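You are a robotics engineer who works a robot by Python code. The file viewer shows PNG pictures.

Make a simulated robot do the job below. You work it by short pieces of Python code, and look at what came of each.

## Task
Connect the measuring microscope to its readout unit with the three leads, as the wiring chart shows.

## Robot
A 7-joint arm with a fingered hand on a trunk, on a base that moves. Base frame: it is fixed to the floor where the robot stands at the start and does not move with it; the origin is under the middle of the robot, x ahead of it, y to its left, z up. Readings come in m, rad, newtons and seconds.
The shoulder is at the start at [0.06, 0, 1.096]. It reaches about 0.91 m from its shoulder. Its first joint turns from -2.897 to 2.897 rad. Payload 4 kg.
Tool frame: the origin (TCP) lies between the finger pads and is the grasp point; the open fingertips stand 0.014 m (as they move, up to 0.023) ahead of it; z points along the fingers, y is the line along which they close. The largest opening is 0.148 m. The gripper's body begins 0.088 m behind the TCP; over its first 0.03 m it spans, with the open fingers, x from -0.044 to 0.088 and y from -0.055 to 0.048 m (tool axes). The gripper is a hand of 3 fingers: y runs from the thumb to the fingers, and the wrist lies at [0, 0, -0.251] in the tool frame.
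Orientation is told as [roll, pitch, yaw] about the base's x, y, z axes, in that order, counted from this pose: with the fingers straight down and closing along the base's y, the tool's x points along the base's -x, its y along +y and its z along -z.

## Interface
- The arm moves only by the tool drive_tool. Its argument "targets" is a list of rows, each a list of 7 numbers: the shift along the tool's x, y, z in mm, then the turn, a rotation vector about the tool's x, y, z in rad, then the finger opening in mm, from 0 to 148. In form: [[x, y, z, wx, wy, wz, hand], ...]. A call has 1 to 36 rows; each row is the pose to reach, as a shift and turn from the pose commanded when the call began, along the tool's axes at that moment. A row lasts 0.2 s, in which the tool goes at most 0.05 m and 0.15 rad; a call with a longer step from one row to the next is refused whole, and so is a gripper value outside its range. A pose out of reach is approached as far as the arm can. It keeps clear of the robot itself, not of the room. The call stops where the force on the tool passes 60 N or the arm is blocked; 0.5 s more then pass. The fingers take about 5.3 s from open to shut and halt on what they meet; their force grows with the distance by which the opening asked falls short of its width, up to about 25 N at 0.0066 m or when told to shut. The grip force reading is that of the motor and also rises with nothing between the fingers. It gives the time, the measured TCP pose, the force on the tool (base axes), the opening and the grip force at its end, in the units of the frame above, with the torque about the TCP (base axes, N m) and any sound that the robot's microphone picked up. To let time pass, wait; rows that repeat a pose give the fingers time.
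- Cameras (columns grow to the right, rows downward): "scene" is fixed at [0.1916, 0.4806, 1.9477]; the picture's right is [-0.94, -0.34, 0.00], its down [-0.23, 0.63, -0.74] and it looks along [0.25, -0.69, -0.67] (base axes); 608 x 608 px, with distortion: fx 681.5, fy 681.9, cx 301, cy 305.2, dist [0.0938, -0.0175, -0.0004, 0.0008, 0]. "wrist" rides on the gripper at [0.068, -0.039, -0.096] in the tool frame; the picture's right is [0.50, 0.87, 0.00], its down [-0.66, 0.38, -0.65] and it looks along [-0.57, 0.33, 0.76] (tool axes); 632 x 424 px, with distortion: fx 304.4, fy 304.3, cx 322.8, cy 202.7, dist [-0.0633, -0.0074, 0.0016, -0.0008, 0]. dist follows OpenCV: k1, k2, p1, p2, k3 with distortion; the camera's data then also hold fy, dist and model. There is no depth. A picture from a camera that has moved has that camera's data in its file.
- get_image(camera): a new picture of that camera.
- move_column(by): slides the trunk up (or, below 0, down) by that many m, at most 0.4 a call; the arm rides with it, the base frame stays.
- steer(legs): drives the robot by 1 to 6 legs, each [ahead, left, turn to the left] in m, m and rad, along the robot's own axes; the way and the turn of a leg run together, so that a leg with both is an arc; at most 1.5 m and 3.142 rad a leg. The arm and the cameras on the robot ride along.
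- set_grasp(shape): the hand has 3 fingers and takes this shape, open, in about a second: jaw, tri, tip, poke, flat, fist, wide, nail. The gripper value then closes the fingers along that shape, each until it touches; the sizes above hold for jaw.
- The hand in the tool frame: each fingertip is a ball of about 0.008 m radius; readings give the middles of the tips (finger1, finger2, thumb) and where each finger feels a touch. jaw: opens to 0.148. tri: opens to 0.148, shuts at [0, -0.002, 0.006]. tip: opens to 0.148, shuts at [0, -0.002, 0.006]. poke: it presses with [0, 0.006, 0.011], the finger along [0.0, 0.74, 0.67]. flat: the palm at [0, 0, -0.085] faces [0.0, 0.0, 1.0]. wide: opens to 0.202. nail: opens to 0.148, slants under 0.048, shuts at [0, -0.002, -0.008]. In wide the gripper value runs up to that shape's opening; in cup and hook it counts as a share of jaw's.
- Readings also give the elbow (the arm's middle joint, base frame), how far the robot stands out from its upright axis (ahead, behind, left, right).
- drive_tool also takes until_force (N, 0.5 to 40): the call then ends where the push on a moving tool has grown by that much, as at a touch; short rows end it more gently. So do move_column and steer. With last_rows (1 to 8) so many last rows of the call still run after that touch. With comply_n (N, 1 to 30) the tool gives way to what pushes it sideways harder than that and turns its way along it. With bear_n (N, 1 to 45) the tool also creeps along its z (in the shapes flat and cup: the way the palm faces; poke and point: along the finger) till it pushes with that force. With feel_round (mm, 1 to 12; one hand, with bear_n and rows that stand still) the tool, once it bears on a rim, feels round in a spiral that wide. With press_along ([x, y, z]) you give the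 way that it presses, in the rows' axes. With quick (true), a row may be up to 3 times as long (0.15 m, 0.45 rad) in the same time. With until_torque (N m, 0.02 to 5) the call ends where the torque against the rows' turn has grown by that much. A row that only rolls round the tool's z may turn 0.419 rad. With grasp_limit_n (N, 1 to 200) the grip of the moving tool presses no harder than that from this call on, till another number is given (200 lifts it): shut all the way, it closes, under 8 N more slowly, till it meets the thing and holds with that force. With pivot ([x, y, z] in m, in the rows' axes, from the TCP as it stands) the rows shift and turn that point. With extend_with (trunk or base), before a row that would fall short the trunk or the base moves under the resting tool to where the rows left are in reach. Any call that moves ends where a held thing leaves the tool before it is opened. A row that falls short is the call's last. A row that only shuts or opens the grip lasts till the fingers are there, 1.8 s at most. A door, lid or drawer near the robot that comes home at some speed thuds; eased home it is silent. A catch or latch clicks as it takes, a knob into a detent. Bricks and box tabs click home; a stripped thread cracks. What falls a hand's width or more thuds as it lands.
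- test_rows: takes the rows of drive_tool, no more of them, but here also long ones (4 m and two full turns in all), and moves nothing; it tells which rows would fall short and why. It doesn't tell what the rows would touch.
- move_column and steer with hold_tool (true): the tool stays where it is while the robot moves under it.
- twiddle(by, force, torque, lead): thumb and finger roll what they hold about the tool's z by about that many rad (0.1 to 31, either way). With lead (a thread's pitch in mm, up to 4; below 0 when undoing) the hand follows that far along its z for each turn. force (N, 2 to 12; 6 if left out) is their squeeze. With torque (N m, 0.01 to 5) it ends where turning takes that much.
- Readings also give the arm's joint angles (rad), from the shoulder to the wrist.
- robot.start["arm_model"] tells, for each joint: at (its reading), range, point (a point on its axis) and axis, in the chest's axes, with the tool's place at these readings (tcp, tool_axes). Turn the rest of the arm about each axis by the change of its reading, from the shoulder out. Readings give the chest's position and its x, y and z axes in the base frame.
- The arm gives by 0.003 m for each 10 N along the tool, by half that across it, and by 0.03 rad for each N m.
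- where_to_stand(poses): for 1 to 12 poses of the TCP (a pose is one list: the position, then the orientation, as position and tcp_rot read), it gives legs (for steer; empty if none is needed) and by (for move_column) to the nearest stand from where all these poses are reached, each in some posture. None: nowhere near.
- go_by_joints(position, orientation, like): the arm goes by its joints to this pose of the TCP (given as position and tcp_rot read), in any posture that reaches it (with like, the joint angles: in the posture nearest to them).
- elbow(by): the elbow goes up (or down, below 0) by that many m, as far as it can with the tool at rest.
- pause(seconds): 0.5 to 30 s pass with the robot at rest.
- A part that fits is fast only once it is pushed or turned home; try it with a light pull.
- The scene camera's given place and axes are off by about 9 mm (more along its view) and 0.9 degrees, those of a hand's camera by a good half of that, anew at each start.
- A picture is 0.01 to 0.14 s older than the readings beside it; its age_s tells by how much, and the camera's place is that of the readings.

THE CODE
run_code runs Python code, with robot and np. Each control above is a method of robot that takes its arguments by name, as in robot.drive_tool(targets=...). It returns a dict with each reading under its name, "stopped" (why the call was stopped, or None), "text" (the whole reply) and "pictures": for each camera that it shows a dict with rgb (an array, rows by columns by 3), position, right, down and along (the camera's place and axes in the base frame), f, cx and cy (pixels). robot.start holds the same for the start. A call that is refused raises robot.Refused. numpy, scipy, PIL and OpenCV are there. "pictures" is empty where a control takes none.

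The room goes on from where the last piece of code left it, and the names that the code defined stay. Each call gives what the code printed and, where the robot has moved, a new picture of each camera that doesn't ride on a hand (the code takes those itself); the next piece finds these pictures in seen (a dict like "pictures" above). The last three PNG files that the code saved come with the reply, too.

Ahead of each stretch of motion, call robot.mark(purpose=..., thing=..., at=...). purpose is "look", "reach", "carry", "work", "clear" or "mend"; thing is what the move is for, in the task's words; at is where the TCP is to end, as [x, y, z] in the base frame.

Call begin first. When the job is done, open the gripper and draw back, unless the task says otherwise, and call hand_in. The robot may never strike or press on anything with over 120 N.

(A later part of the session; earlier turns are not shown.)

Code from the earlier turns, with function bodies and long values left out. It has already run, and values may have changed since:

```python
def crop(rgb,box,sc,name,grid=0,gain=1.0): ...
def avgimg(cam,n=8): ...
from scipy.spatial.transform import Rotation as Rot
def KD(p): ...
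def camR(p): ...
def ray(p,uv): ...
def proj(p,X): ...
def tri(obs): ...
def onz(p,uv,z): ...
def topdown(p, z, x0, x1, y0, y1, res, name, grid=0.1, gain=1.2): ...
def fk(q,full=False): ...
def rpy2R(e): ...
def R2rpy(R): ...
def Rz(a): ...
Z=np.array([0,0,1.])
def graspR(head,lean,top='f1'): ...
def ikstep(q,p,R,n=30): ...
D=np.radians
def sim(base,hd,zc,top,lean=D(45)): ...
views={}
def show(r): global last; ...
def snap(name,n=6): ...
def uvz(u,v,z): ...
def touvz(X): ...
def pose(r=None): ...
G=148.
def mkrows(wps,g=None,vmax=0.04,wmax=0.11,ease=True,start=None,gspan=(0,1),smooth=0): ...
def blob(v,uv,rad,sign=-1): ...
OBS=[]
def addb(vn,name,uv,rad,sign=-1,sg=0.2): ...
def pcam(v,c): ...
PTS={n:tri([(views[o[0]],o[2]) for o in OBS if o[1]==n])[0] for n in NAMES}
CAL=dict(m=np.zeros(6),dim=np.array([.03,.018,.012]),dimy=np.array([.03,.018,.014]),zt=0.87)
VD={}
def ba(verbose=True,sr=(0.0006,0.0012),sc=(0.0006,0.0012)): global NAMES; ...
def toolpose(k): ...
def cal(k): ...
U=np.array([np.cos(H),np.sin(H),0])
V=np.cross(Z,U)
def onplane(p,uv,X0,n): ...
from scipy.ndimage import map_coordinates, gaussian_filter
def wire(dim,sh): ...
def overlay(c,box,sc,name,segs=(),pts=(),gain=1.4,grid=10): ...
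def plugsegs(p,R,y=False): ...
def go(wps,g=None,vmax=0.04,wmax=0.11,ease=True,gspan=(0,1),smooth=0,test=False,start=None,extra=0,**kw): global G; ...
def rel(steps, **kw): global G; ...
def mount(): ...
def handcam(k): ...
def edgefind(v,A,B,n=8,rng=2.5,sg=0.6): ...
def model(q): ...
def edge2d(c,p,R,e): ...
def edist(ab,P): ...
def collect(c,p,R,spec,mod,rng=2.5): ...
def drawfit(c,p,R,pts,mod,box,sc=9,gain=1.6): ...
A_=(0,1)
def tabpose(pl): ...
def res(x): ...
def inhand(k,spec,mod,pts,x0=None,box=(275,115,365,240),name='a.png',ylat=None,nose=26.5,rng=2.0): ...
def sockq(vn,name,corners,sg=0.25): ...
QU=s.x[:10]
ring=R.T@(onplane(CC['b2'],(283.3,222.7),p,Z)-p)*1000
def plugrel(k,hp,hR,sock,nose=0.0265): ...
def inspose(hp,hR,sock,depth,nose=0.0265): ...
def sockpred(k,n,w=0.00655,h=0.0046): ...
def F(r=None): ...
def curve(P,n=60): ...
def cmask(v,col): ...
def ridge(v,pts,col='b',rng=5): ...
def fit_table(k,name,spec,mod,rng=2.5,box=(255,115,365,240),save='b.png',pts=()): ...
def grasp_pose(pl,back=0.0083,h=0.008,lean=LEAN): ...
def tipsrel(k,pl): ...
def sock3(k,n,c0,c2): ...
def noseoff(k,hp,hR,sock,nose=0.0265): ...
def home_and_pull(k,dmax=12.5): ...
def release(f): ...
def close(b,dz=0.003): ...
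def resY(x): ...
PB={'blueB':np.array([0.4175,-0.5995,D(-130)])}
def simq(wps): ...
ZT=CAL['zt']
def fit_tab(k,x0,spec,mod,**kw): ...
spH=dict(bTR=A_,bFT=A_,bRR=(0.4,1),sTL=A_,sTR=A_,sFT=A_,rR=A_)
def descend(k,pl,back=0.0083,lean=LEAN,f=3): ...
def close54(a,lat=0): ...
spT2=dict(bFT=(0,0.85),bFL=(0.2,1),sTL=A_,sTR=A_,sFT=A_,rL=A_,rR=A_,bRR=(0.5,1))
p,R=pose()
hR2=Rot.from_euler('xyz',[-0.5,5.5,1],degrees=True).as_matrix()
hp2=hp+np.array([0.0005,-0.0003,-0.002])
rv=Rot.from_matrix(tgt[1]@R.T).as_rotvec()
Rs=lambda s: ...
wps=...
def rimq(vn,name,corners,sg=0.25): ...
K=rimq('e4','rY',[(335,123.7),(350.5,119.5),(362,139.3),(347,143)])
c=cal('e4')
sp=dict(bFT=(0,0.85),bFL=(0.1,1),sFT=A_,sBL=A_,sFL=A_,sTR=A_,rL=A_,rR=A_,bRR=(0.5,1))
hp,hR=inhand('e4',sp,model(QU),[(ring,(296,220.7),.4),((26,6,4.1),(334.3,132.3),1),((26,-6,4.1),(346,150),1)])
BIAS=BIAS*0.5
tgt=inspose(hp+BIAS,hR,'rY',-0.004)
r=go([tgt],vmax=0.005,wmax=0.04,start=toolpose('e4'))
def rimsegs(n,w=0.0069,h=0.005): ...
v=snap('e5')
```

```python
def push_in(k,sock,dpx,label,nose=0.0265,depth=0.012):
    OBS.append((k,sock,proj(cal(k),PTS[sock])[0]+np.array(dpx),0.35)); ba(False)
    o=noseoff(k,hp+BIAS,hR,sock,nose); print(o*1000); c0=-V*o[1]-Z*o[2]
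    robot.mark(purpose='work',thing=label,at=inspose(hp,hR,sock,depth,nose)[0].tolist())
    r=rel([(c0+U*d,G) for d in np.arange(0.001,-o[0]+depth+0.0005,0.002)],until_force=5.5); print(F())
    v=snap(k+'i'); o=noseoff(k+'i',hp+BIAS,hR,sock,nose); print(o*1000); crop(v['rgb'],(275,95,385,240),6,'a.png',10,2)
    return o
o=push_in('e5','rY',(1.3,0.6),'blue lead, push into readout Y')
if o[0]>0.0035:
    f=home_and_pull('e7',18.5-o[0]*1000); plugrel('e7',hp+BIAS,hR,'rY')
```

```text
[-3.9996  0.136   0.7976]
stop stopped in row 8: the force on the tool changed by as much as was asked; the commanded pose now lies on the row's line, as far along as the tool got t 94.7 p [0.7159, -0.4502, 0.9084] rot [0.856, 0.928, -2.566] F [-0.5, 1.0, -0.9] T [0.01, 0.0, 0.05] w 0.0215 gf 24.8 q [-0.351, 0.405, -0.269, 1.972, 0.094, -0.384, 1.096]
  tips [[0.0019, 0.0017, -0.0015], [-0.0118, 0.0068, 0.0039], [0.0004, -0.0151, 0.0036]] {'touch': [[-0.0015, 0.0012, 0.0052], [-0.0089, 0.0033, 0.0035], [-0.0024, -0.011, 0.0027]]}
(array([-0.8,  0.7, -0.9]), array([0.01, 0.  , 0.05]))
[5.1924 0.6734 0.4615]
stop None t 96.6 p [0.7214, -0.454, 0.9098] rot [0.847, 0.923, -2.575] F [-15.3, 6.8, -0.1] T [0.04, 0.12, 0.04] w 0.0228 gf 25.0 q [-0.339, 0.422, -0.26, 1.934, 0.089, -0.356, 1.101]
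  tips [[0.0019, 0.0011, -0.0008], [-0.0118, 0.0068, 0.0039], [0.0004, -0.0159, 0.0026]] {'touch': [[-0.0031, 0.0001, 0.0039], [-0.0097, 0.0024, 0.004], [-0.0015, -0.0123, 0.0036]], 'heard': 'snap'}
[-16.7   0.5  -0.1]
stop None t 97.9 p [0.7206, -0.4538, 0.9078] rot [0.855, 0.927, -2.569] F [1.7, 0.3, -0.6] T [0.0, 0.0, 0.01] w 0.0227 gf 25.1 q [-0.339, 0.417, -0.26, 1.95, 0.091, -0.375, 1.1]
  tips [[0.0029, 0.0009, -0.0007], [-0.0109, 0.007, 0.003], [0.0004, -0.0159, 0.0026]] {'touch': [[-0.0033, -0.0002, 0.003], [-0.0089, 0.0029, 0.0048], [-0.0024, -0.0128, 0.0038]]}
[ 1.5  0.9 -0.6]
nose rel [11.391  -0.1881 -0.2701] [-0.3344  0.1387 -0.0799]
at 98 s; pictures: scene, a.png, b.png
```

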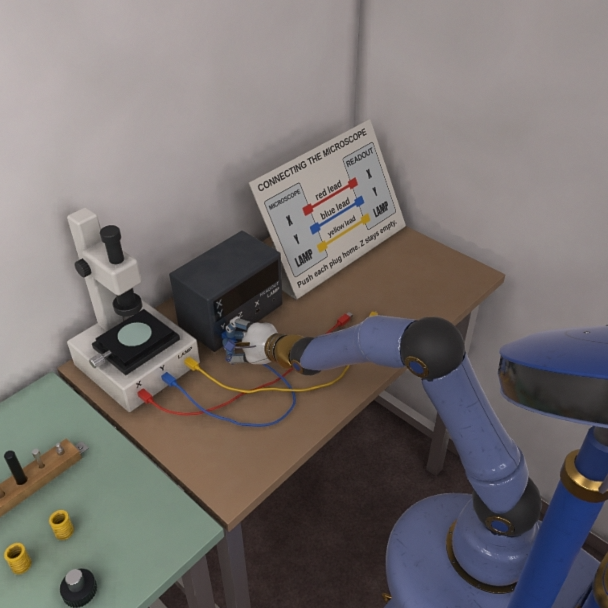

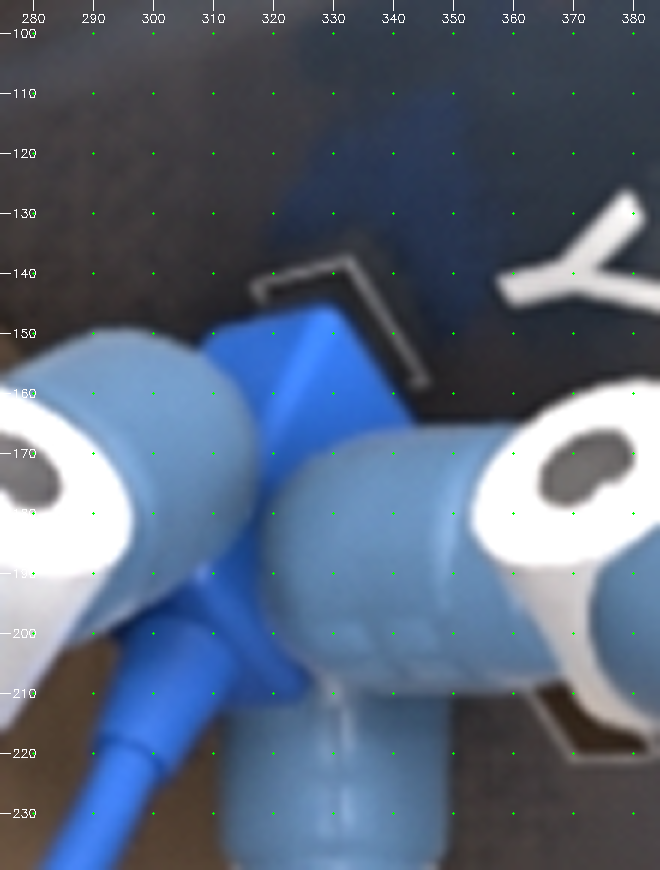

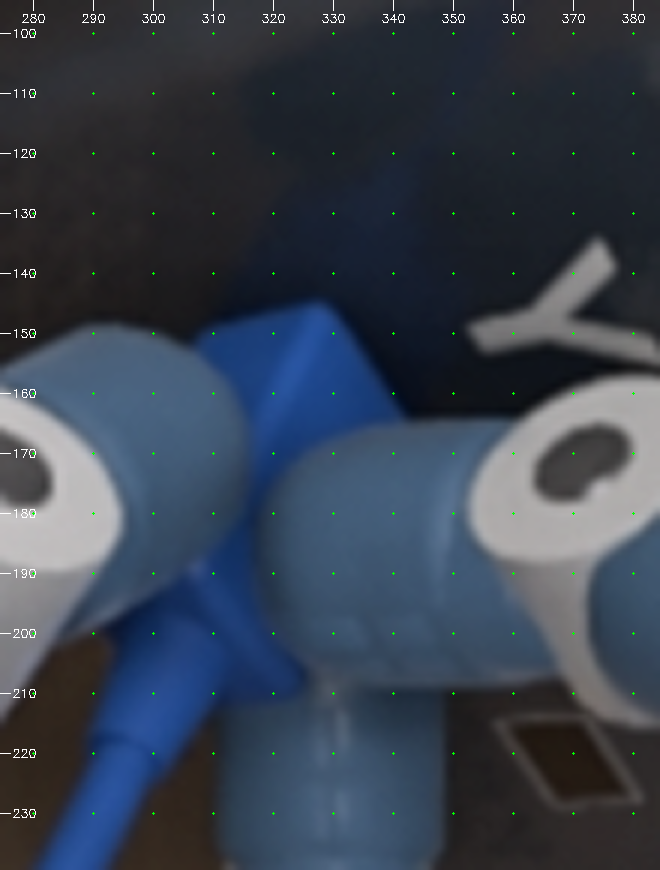

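```python
r=rel([(-U*0.0009,G)]*2); f=F()[0]; print(f)
if f[0]>2:
    p,R=pose(); robot.mark(purpose='clear',thing='blue lead, readout plug',at=(p-U*0.04+Z*0.035).tolist())
    r=release(f); v=snap('e8'); crop(v['rgb'],(0,0,632,424),2,'c.png',50,1.4)
    print(proj(cal('e8'),np.array([PTS[k] for k in ['rZ','rX','rL']])))
Sx=avgimg('scene',6); topdown(cal(Sx),ZT+0.006,0.42,0.64,-0.74,-0.46,0.00025,'a.png',0.02);
```

```text
stop None t 98.8 p [0.7202, -0.4538, 0.9075] rot [0.859, 0.928, -2.561] F [4.6, -0.9, -0.1] T [-0.06, -0.07, -0.01] w 0.0224 gf 25.0 q [-0.339, 0.417, -0.26, 1.953, 0.091, -0.379, 1.1]
  tips [[0.0029, 0.0009, -0.0007], [-0.0109, 0.007, 0.003], [0.0004, -0.0159, 0.0026]] {'touch': [[-0.0023, -0.0003, 0.0041], [-0.0088, 0.0025, 0.0037], [-0.0018, -0.0121, 0.0029]]}
[ 4.6  0.9 -0.1]
stop None t 101.0 p [0.6808, -0.4369, 0.9427] rot [0.857, 0.926, -2.565] F [0.3, 0.0, -0.6] T [-0.02, 0.0, -0.03] w 0.0294 gf 0.0 q [-0.414, 0.25, -0.314, 2.073, 0.162, -0.333, 1.007]
  tips [[0.0191, 0.0109, 0.0063], [-0.0193, 0.0118, 0.0055], [-0.0004, -0.023, 0.0058]] {}
[[342.9012 177.7369]
 [371.5308 220.6822]
 [394.4128 255.28  ]]
at 101 s; pictures: scene, c.png, a.png
```

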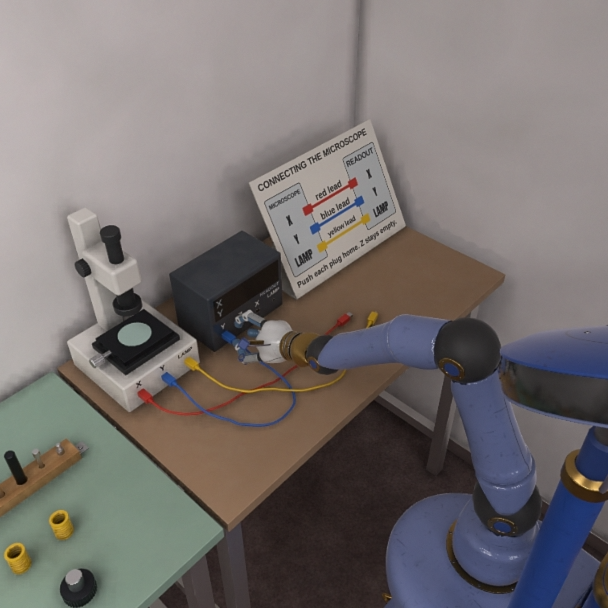

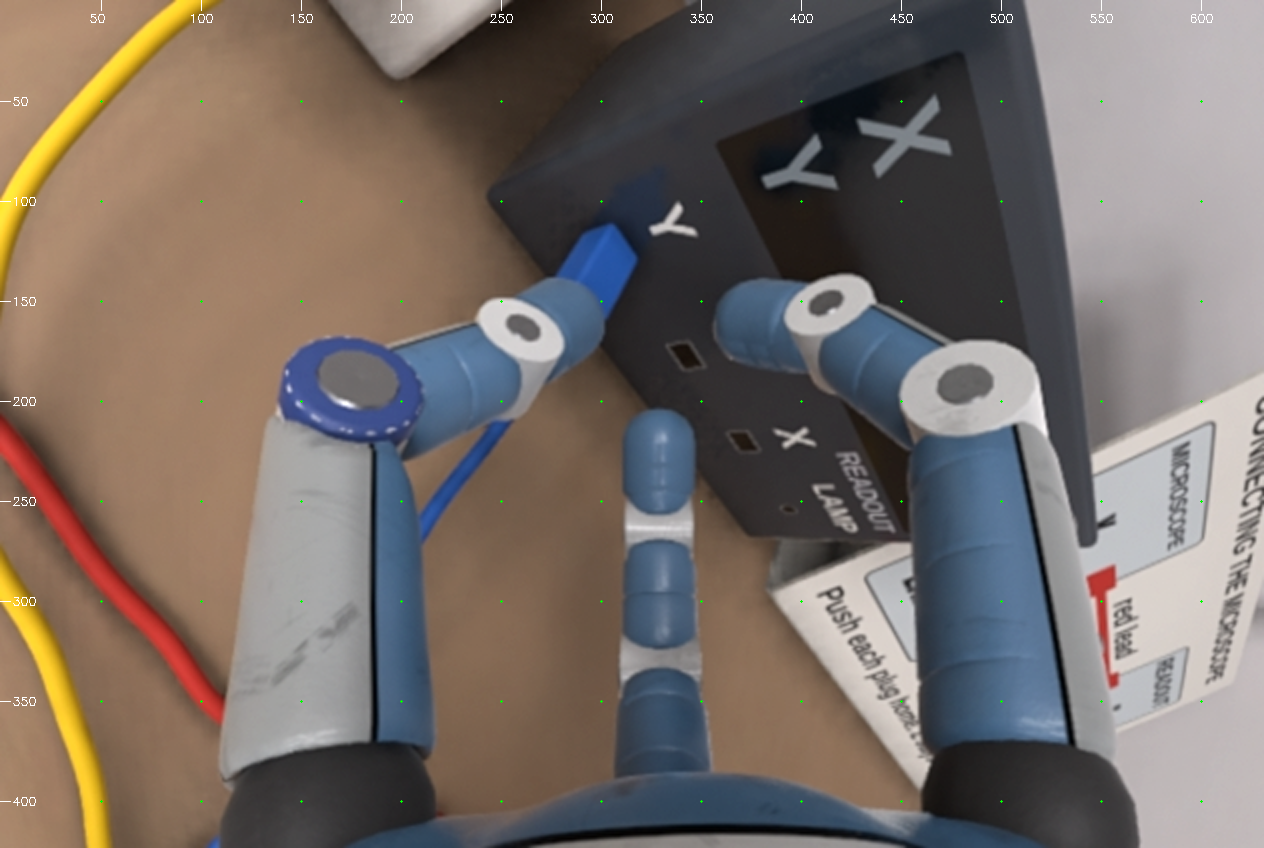

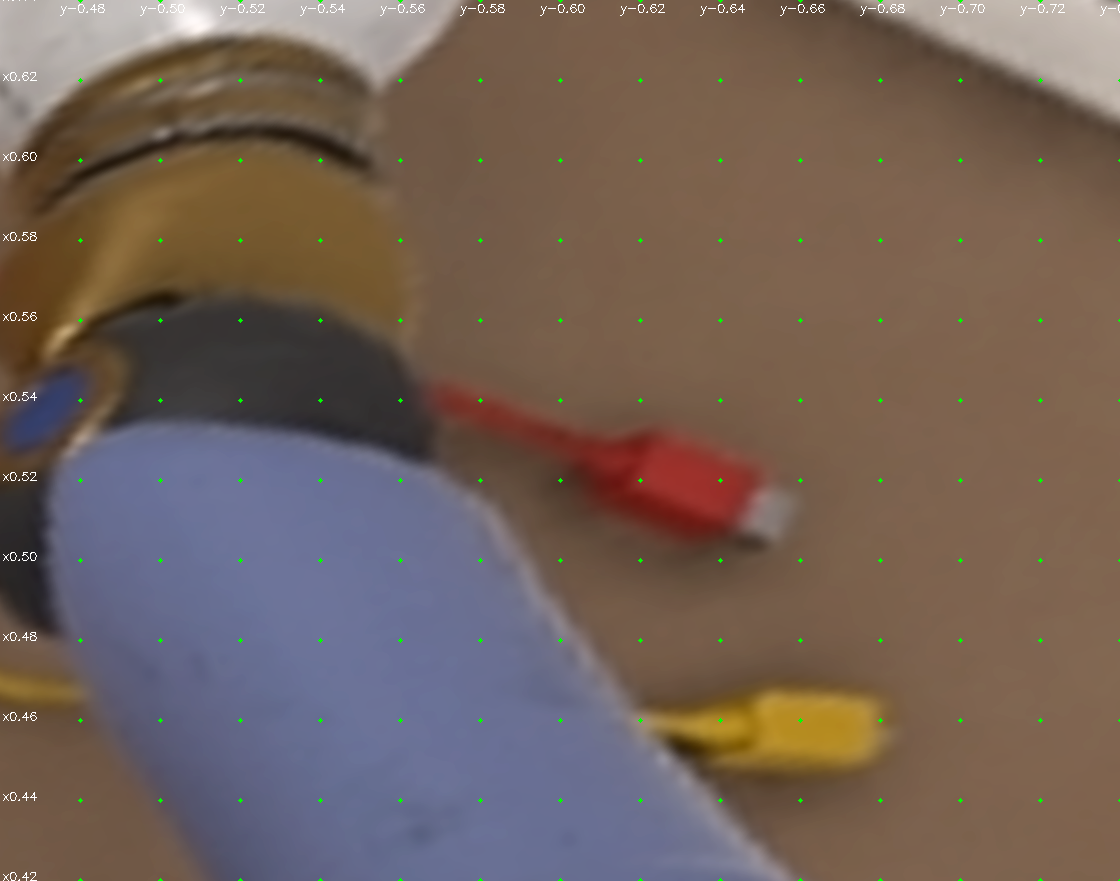

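```python
rimq('e8','rZ',sockpred('e8','rZ',0.0069,0.005)); rimq('e8','rX',sockpred('e8','rX',0.0069,0.005)); addb('e8','rL',(394.4,254.5),5,sg=0.4); ba(False); ZT=CAL['zt']
print([touvz(PTS[k]) for k in ['rY','rZ','rX','rL']])
PB['redB']=fit_tab('e1',[0.519,-0.6295,D(-112)],dict(bTR=A_,sTL=A_,sTR=A_,sFT=A_),model(QU),rng=5,save=None)
pg,Rg,a=grasp_pose(PB['redB'])
p,R=pose(); rv=Rot.from_matrix(Rg@R.T).as_rotvec()
wps=[(uvz(0.755,-0.21,0.955),Rot.from_rotvec(rv*0.3).as_matrix()@R),(pg+Z*0.05,Rg),(pg+Z*0.02,Rg,0.014)]
go(wps,wmax=0.12,test=True)
robot.mark(purpose='reach',thing='red lead, readout plug',at=pg.tolist())
r=go(wps,wmax=0.12); print(pg+Z*0.02,R2rpy(Rg))
v=snap('f1'); c=cal('f1'); crop(v['rgb'],(0,0,632,424),2,'a.png',50,1.2)
pl=fit_tab('f1',PB['redB'],spH,model(QU),rng=4)
```

```text
[array([ 0.8637, -0.1432,  0.8972]), array([ 0.8638, -0.1951,  0.8971]), array([ 0.8639, -0.2472,  0.897 ]), array([ 0.8638, -0.2993,  0.8971])]
tmp moved [-2.6368  3.3449] -0.003515135262444319 cost 0.2 13
18 every row is in reach
fingertips at the last pose, as now bent (base frame): [[0.513, -0.634, 0.914], [0.501, -0.611, 0.885], [0.538, -0.626, 0.885]]
stop None t 104.9 p [0.5205, -0.621, 0.8968] rot [0.704, 0.851, 2.037] F [0.0, -0.3, 0.0] T [0.04, 0.02, -0.02] w 0.0297 gf 0.1 q [-0.522, 0.747, -0.689, 1.482, 2.457, -1.098, -0.215]
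  tips [[0.0198, 0.0117, 0.006], [-0.0193, 0.0118, 0.0055], [-0.0004, -0.023, 0.0058]] {}
[ 0.5193 -0.6189  0.8977] [0.7137 0.8481 2.0438]
tmp moved [-74.7838  35.6259] -6.51584205045465 cost 95.7 26
at 105 s; pictures: scene, a.png, b.png
```

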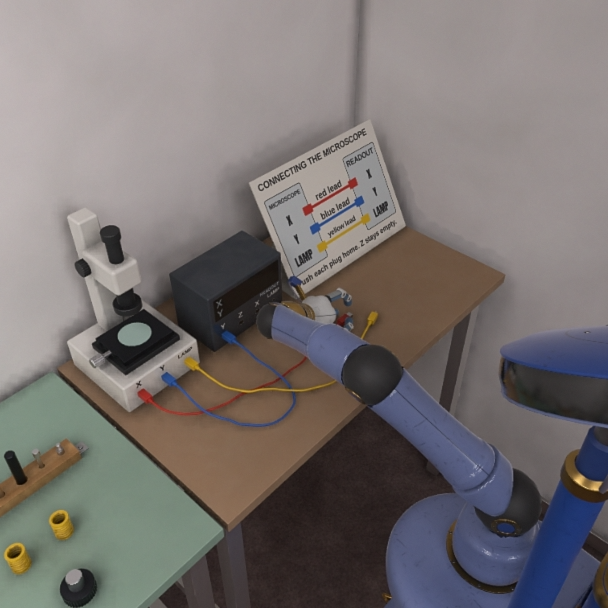

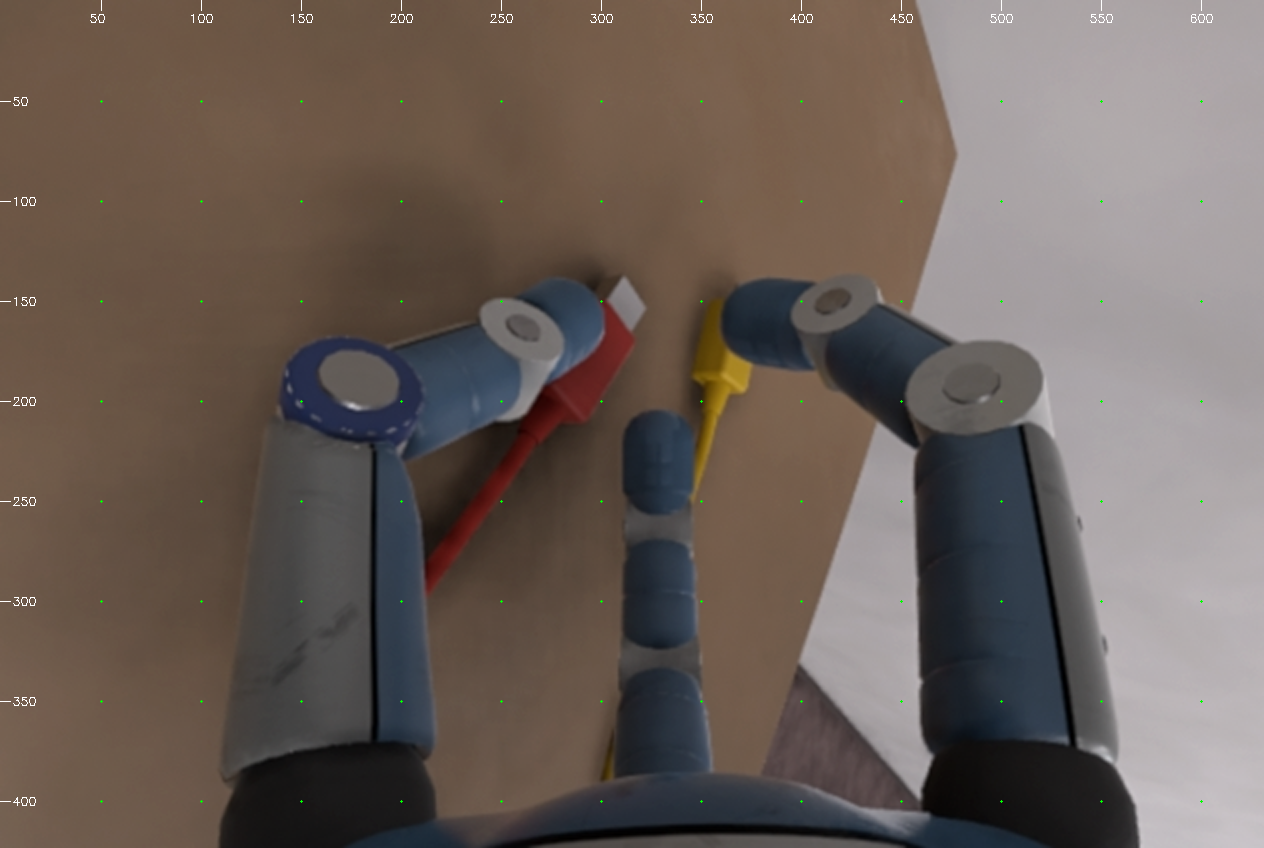

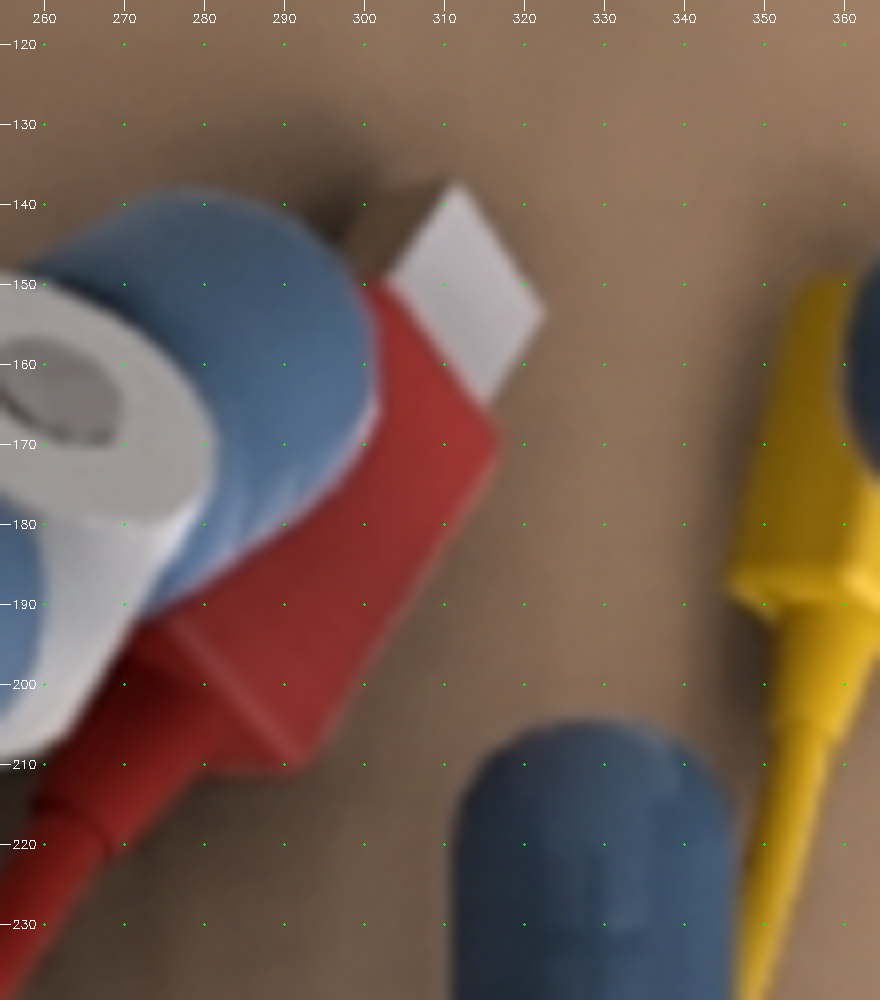

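```python
c=cal('f1'); A=onz(c,(311.7,137),ZT+0.0103);B=onz(c,(323,153.7),ZT+0.0103);Cc=onz(c,(263.5,218),ZT+0.0062); d=(A+B)/2-Cc; x0=np.r_[((A+B)/2*24.8+Cc*26)[:2]/50.8,np.arctan2(d[1],d[0])]; print(x0,np.linalg.norm(d[:2]),PB['redB'])
pl=fit_tab('f1',x0,spH,model(QU),rng=2.5,save='a.png'); tipsrel('f1',pl)
if np.linalg.norm(pl[:2]-x0[:2])<0.001:
    pg,Rg,a=descend('f1',pl); print(pg)
    v=snap('f2'); pl2=fit_tab('f2',pl,spH,model(QU),rng=3); tipsrel('f2',pl2)
```

```text
[ 0.5193 -0.6281 -1.9585] 0.050848175422504416 [ 0.5164 -0.6262 -1.9548]
tmp moved [0.2537 0.0649] 0.45184202558433456 cost 13.2 41
tips in plug frame [[9.4, -1.6, 54.0], [-8.1, -21.0, 24.9], [-8.1, 18.6, 24.1]]
stop stopped in row 6: the force on the tool changed by as much as was asked; the commanded pose now lies on the row's line, as far along as the tool got t 106.7 p [0.5209, -0.6199, 0.8811] rot [0.72, 0.852, 2.047] F [-0.6, -0.5, 1.0] T [0.01, -0.03, 0.03] w 0.0319 gf 0.1 q [-0.518, 0.777, -0.679, 1.489, 2.454, -1.086, -0.187]
  tips [[0.0198, 0.0117, 0.006], [-0.0193, 0.0118, 0.0055], [0.0006, -0.0237, 0.0054]] {'touch': [None, None, [-0.005, -0.0249, 0.0151]], 'stopped in row 6': "the force on the tool changed by as much as was asked; the commanded pose now lies on the row's line, as far along as the tool got"}
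[ 0.5225 -0.6207  0.8777]
tmp moved [-1.6967 -0.2591] 0.3860631734875724 cost 11.9 44
tips in plug frame [[7.3, -0.2, 38.0], [-10.2, -19.6, 8.8], [-10.0, 21.1, 8.4]]
at 107 s; pictures: scene, a.png, b.png
```

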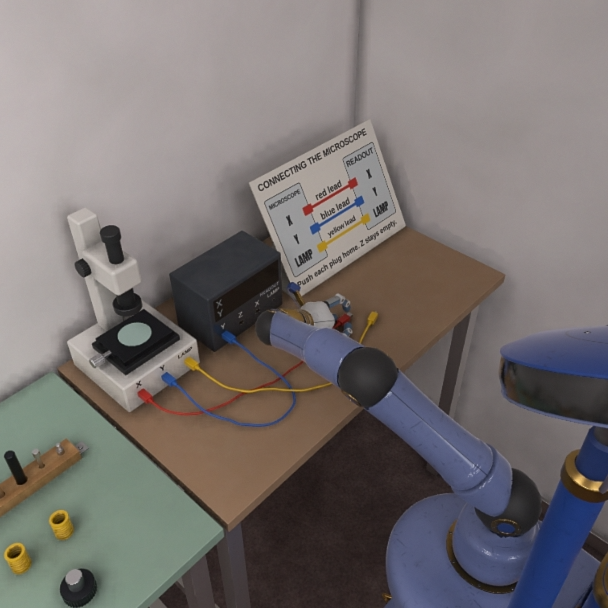

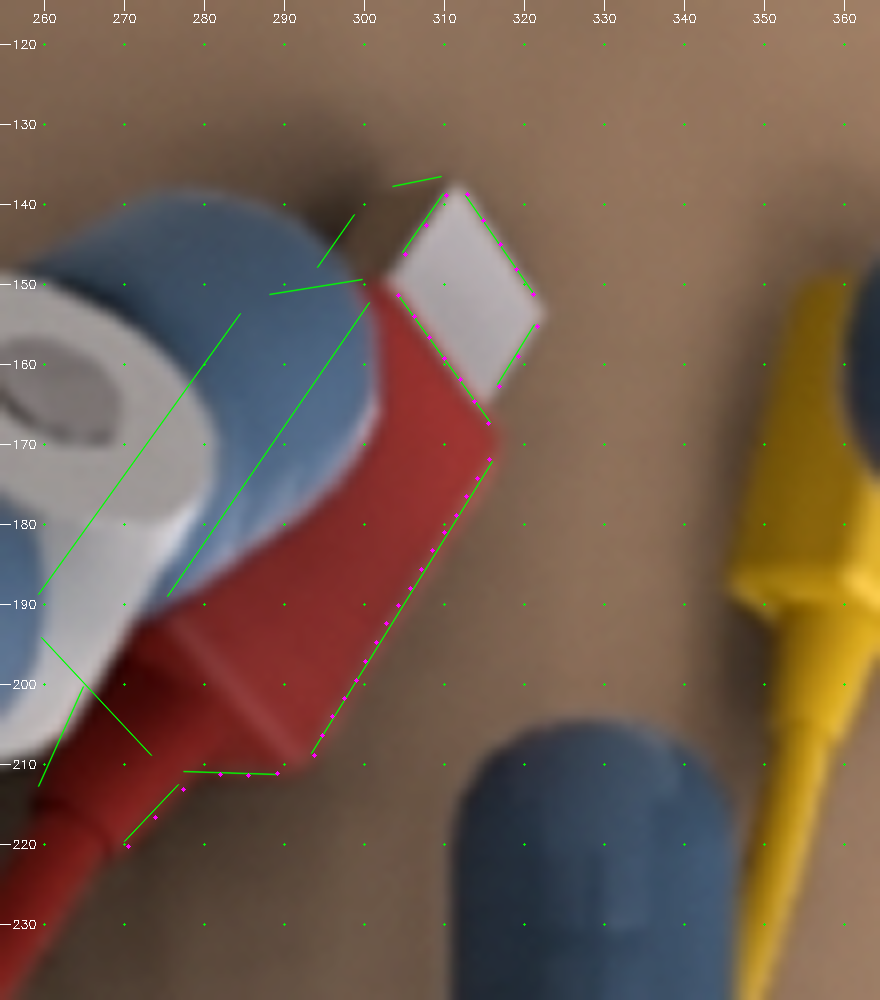

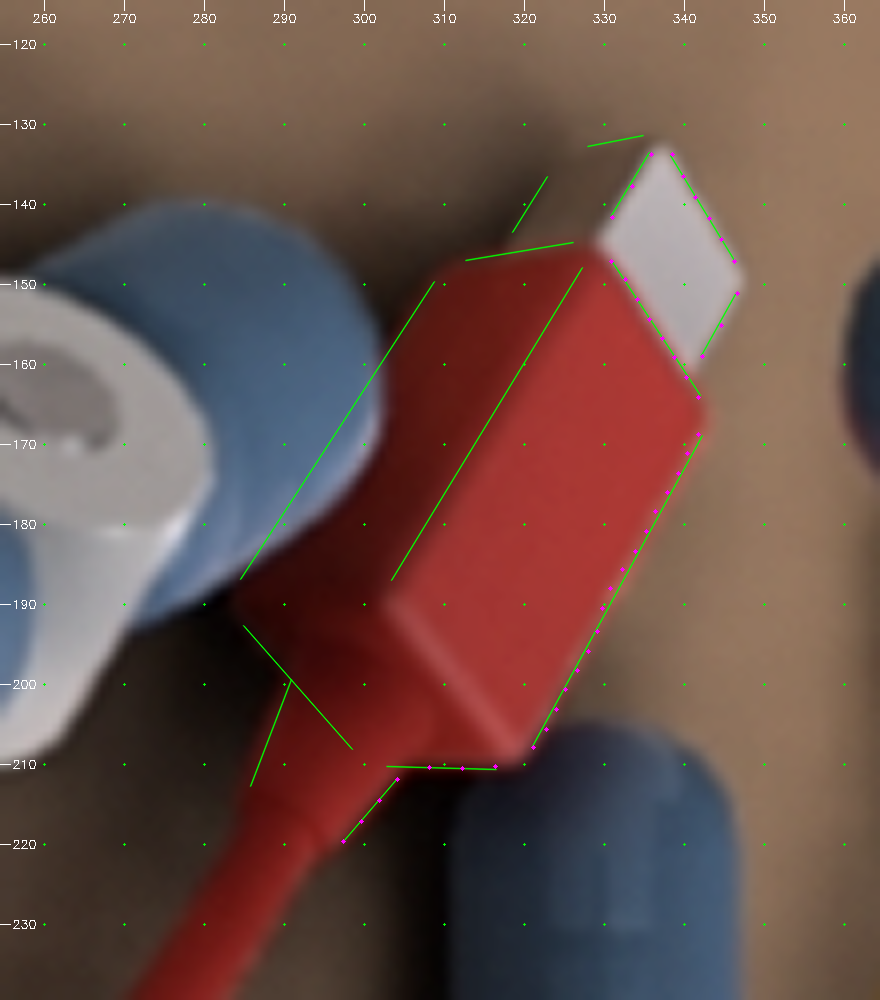

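```python
r=close(a*0.0016-np.cross(Z,a)*0.0003); v=snap('f3'); tipsrel('f3',pl2)
hp,hR=inhand('f3',spT2,model(QU),[(ring,(296,222),3),((26,6,4.1),(340,133.5),3)],rng=2.7,name='c.png')
if all(t is not None for t in r['touch']) and 0.014<r['grip_width']<0.024 and np.linalg.norm(hp-[0.007,0,-0.0105])<0.003:
    p,R=pose(); e=Rot.from_matrix(hR).as_euler('xyz',degrees=True)
    hR2=Rot.from_euler('xyz',[e[0]*0.3,e[1]+3,e[2]*.5],degrees=True).as_matrix(); hp2=hp+np.array([0.0005,-0.0002,-0.002])
    tgt=inspose(hp2,hR2,'rX',-0.010); rv=Rot.from_matrix(tgt[1]@R.T).as_rotvec(); Rs=lambda s:Rot.from_rotvec(rv*s).as_matrix()@R
    wps=[(p+Z*0.035+V*0.008,R,0.015),(uvz(0.795,-0.265,0.912),tgt[1],0.022),(tgt[0],tgt[1],0.012)]
    robot.mark(purpose='carry',thing='red lead, to readout X',at=tgt[0].tolist())
    r=go(wps,wmax=0.11,start=toolpose('f3')); print(tgt[0],R2rpy(tgt[1]),r['elbow'])
    v=snap('f4'); crop(v['rgb'],(0,0,632,424),2,'a.png',50,1.4); crop(v['rgb'],(275,100,375,240),10,'b.png',10,2); print(sockpred('f4','rX',0.0069,0.005))
```

```text
stop None t 108.0 p [0.5212, -0.619, 0.8795] rot [0.72, 0.85, 2.047] F [-0.5, 0.5, 1.9] T [-0.01, -0.03, -0.01] w 0.0237 gf 17.2 q [-0.515, 0.78, -0.677, 1.491, 2.454, -1.08, -0.183]
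  tips [[0.0039, 0.0018, -0.0025], [-0.0105, 0.0091, 0.0024], [-0.0001, -0.0151, 0.0036]] {'touch': [[-0.0037, 0.004, 0.006], [-0.0078, 0.0036, 0.0031], [-0.0023, -0.0113, 0.0034]]}
tips in plug frame [[-9.1, 1.2, 24.3], [-9.4, -12.4, 14.3], [-9.5, 13.8, 10.9]]
pose [  7.69   0.34 -10.73  -5.64   0.83   2.58] sd [0.37 0.33 0.42 1.01 0.5  0.47] cost 12.9 42 nose [ 34.16   1.53 -11.11] [0.4  0.32 0.35]
tips [[-0.0, 0.4, 5.0], [-0.2, -13.1, -5.1], [-0.7, 13.0, -8.4]]
stop None t 112.7 p [0.6602, -0.5392, 0.9086] rot [0.761, 0.914, -2.661] F [0.6, 0.4, -0.1] T [0.0, 0.01, -0.01] w 0.0214 gf 25.9 q [0.122, 0.347, 0.0, 2.0, -0.372, -0.337, 1.375]
  tips [[-0.0005, 0.0011, -0.002], [-0.0119, 0.0073, 0.0029], [-0.0001, -0.0151, 0.0036]] {'touch': [[-0.0038, -0.0006, 0.0046], [-0.0096, 0.0031, 0.0042], [-0.0011, -0.011, 0.0033]]}
[ 0.6623 -0.5406  0.9092] [ 0.7624  0.9143 -2.6614] [0.2318, -0.3224, 1.2208]
[[331.5922 120.2245]
 [346.6734 115.6844]
 [359.0559 135.7232]
 [344.1868 139.3177]]
at 113 s; pictures: scene, c.png, a.png, b.png
```

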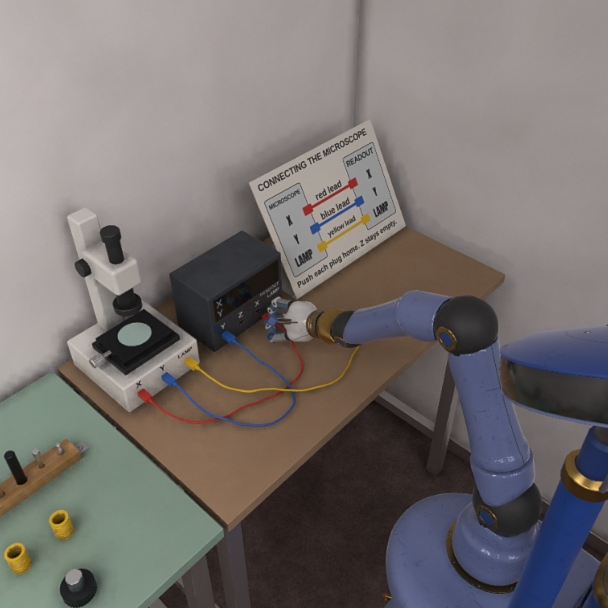

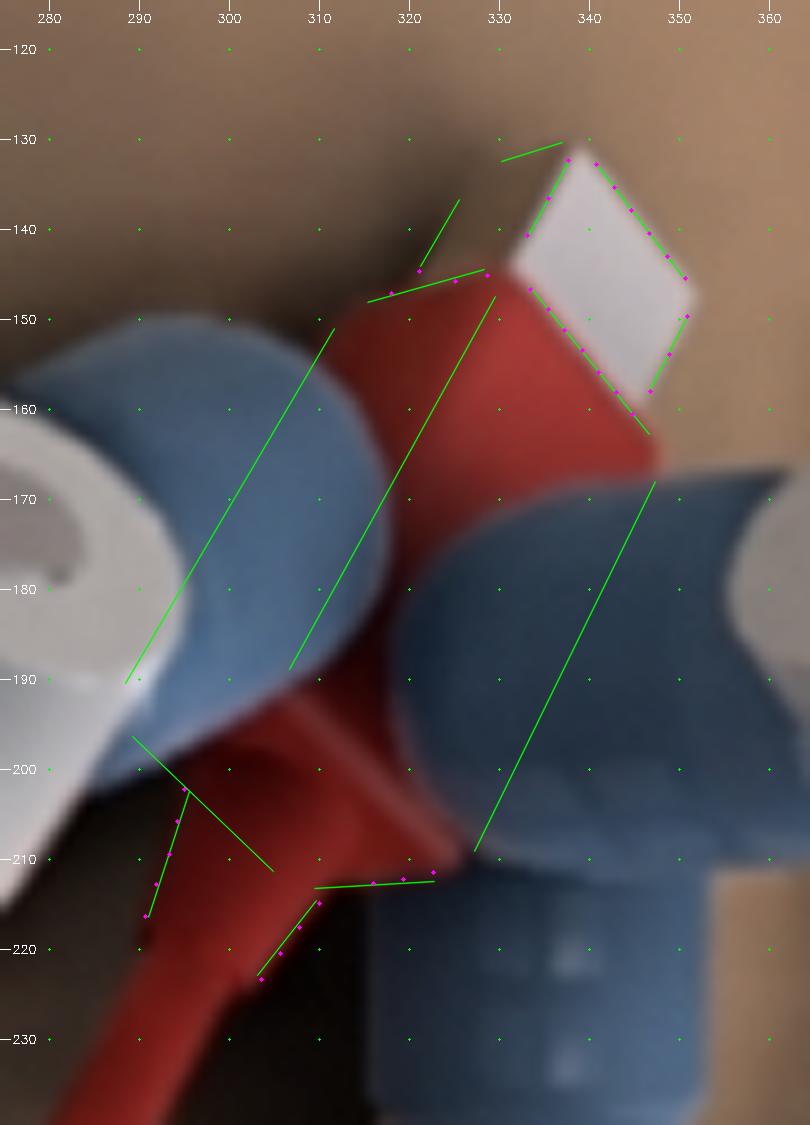

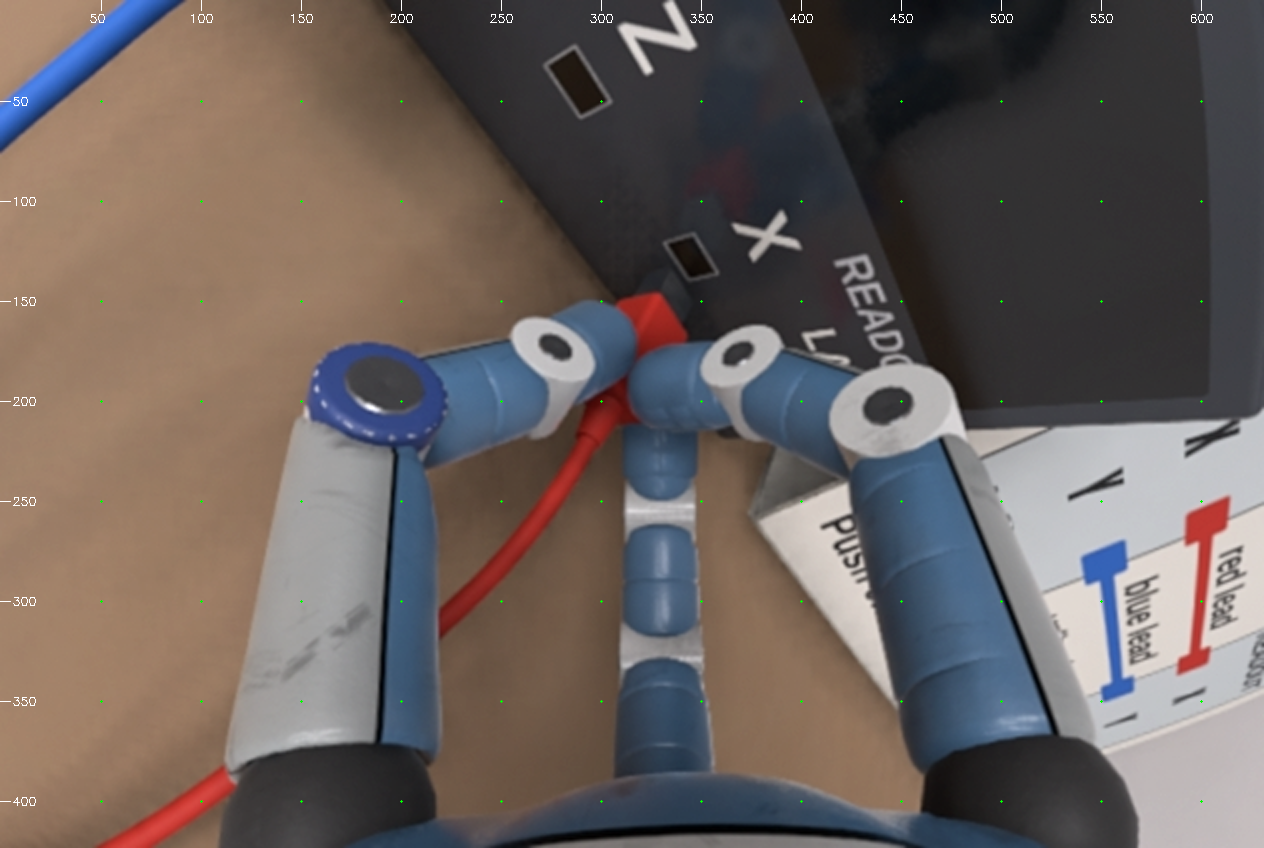

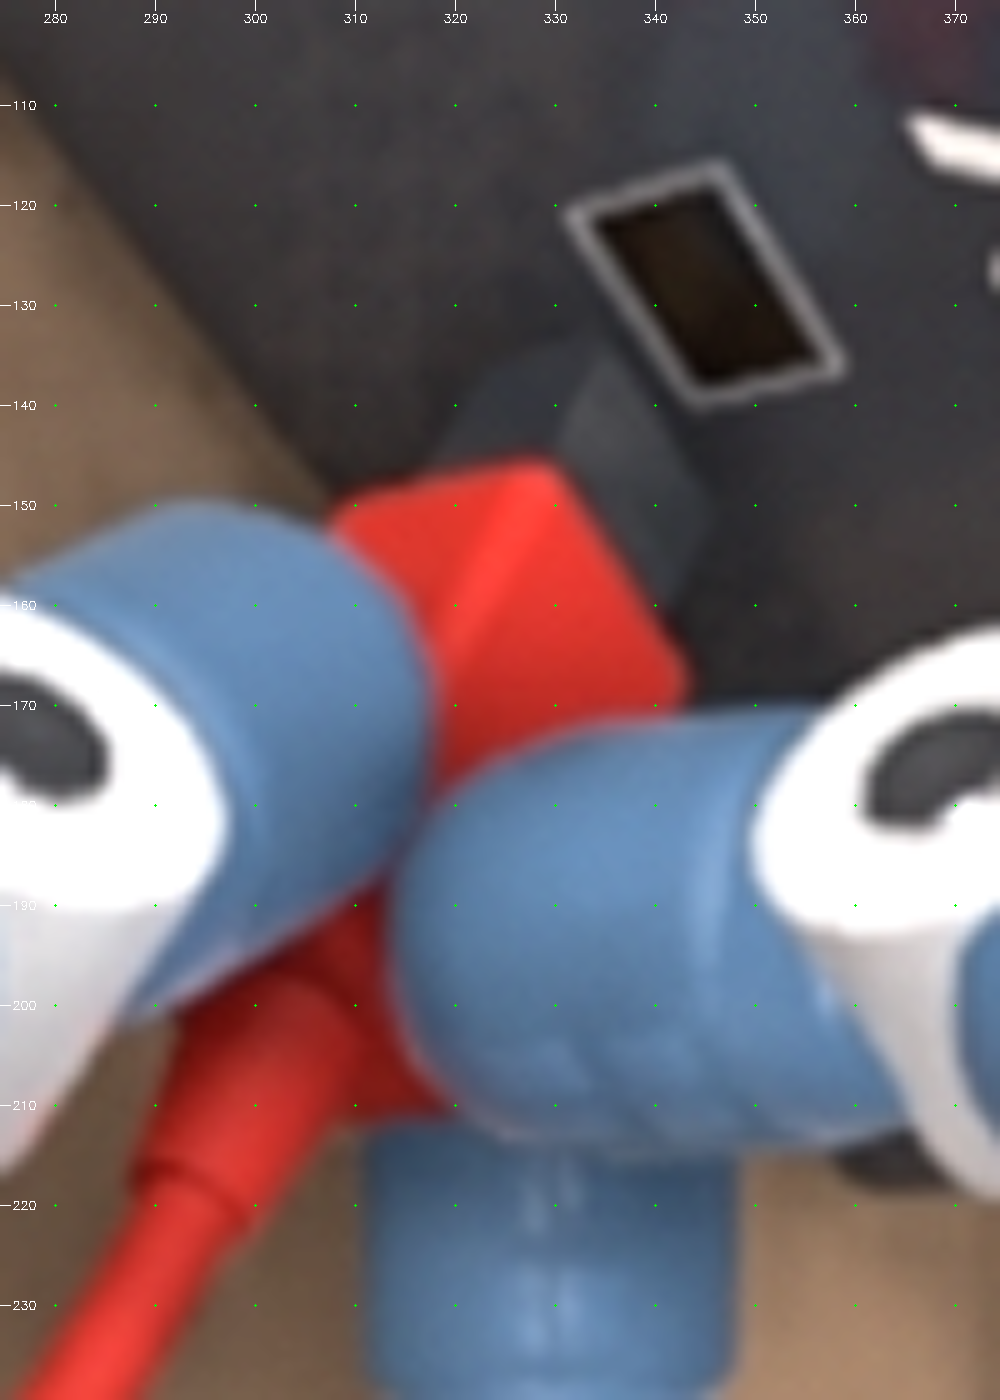

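```python
rimq('f4','rX',[(331.7,120.7),(346.2,116.2),(358.5,136.5),(344,139.8)]); rimq('f4','rZ',sockpred('f4','rZ',0.0069,0.005)+[0,0.5]); ba(False)
sp=dict(bFT=A_,bFL=(0.1,1),sFT=A_,sTL=A_,sFL=A_,sTR=A_,rL=(0.3,1),rR=A_,bRR=(0.4,0.85))
hp,hR=inhand('f4',sp,model(QU),[(ring,(293.5,219.3),.5),((26,6,4.1),(334.7,133),1),((26,-6,4.1),(346,150),1)])
plugrel('f4',hp+BIAS,hR,'rX'); o=noseoff('f4',hp+BIAS,hR,'rX')
if np.linalg.norm(o-[-0.011,0,0])<0.005:
    tgt=inspose(hp+BIAS,hR,'rX',-0.004)
    r=go([tgt],vmax=0.005,wmax=0.04,start=toolpose('f4')); print(tgt[0],R2rpy(tgt[1]))
    v=snap('f5'); rimq('f5','rZ',sockpred('f5','rZ',0.0069,0.005)); ba(False)
    overlay(cal('f5'),(275,110,375,240),10,'b.png',rimsegs('rX'),gain=2); plugrel('f5',hp+BIAS,hR,'rX')
```

```text
pose [  8.08   0.2  -13.22  -0.22   5.03  -0.43] sd [0.35 0.33 0.44 0.88 0.45 0.39] cost 5.5 44 nose [ 34.47   0.   -15.55] [0.33 0.24 0.28]
tips [[-1.7, -1.2, 1.1], [-0.8, -12.3, -7.2], [-0.7, 13.0, -8.4]]
nose rel [-11.4432   0.2885  -1.8922] [ 1.6069  1.282  -1.5954]
stop None t 113.8 p [0.6662, -0.5437, 0.9096] rot [0.814, 0.908, -2.588] F [-0.2, -0.4, -1.3] T [0.0, -0.04, -0.03] w 0.0213 gf 25.0 q [0.143, 0.368, 0.012, 1.983, -0.415, -0.367, 1.374]
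  tips [[-0.0005, 0.0011, -0.002], [-0.0119, 0.0073, 0.0029], [0.0001, -0.0147, 0.0037]] {'touch': [[-0.0035, -0.0013, 0.0053], [-0.0101, 0.0027, 0.0048], [-0.0022, -0.0113, 0.0035]]}
[ 0.6679 -0.5432  0.9092] [ 0.8179  0.9054 -2.588 ]
nose rel [-4.5744 -0.6791  0.3545] [0.1957 0.0146 0.1214]
at 114 s; pictures: scene, a.png, b.png
```

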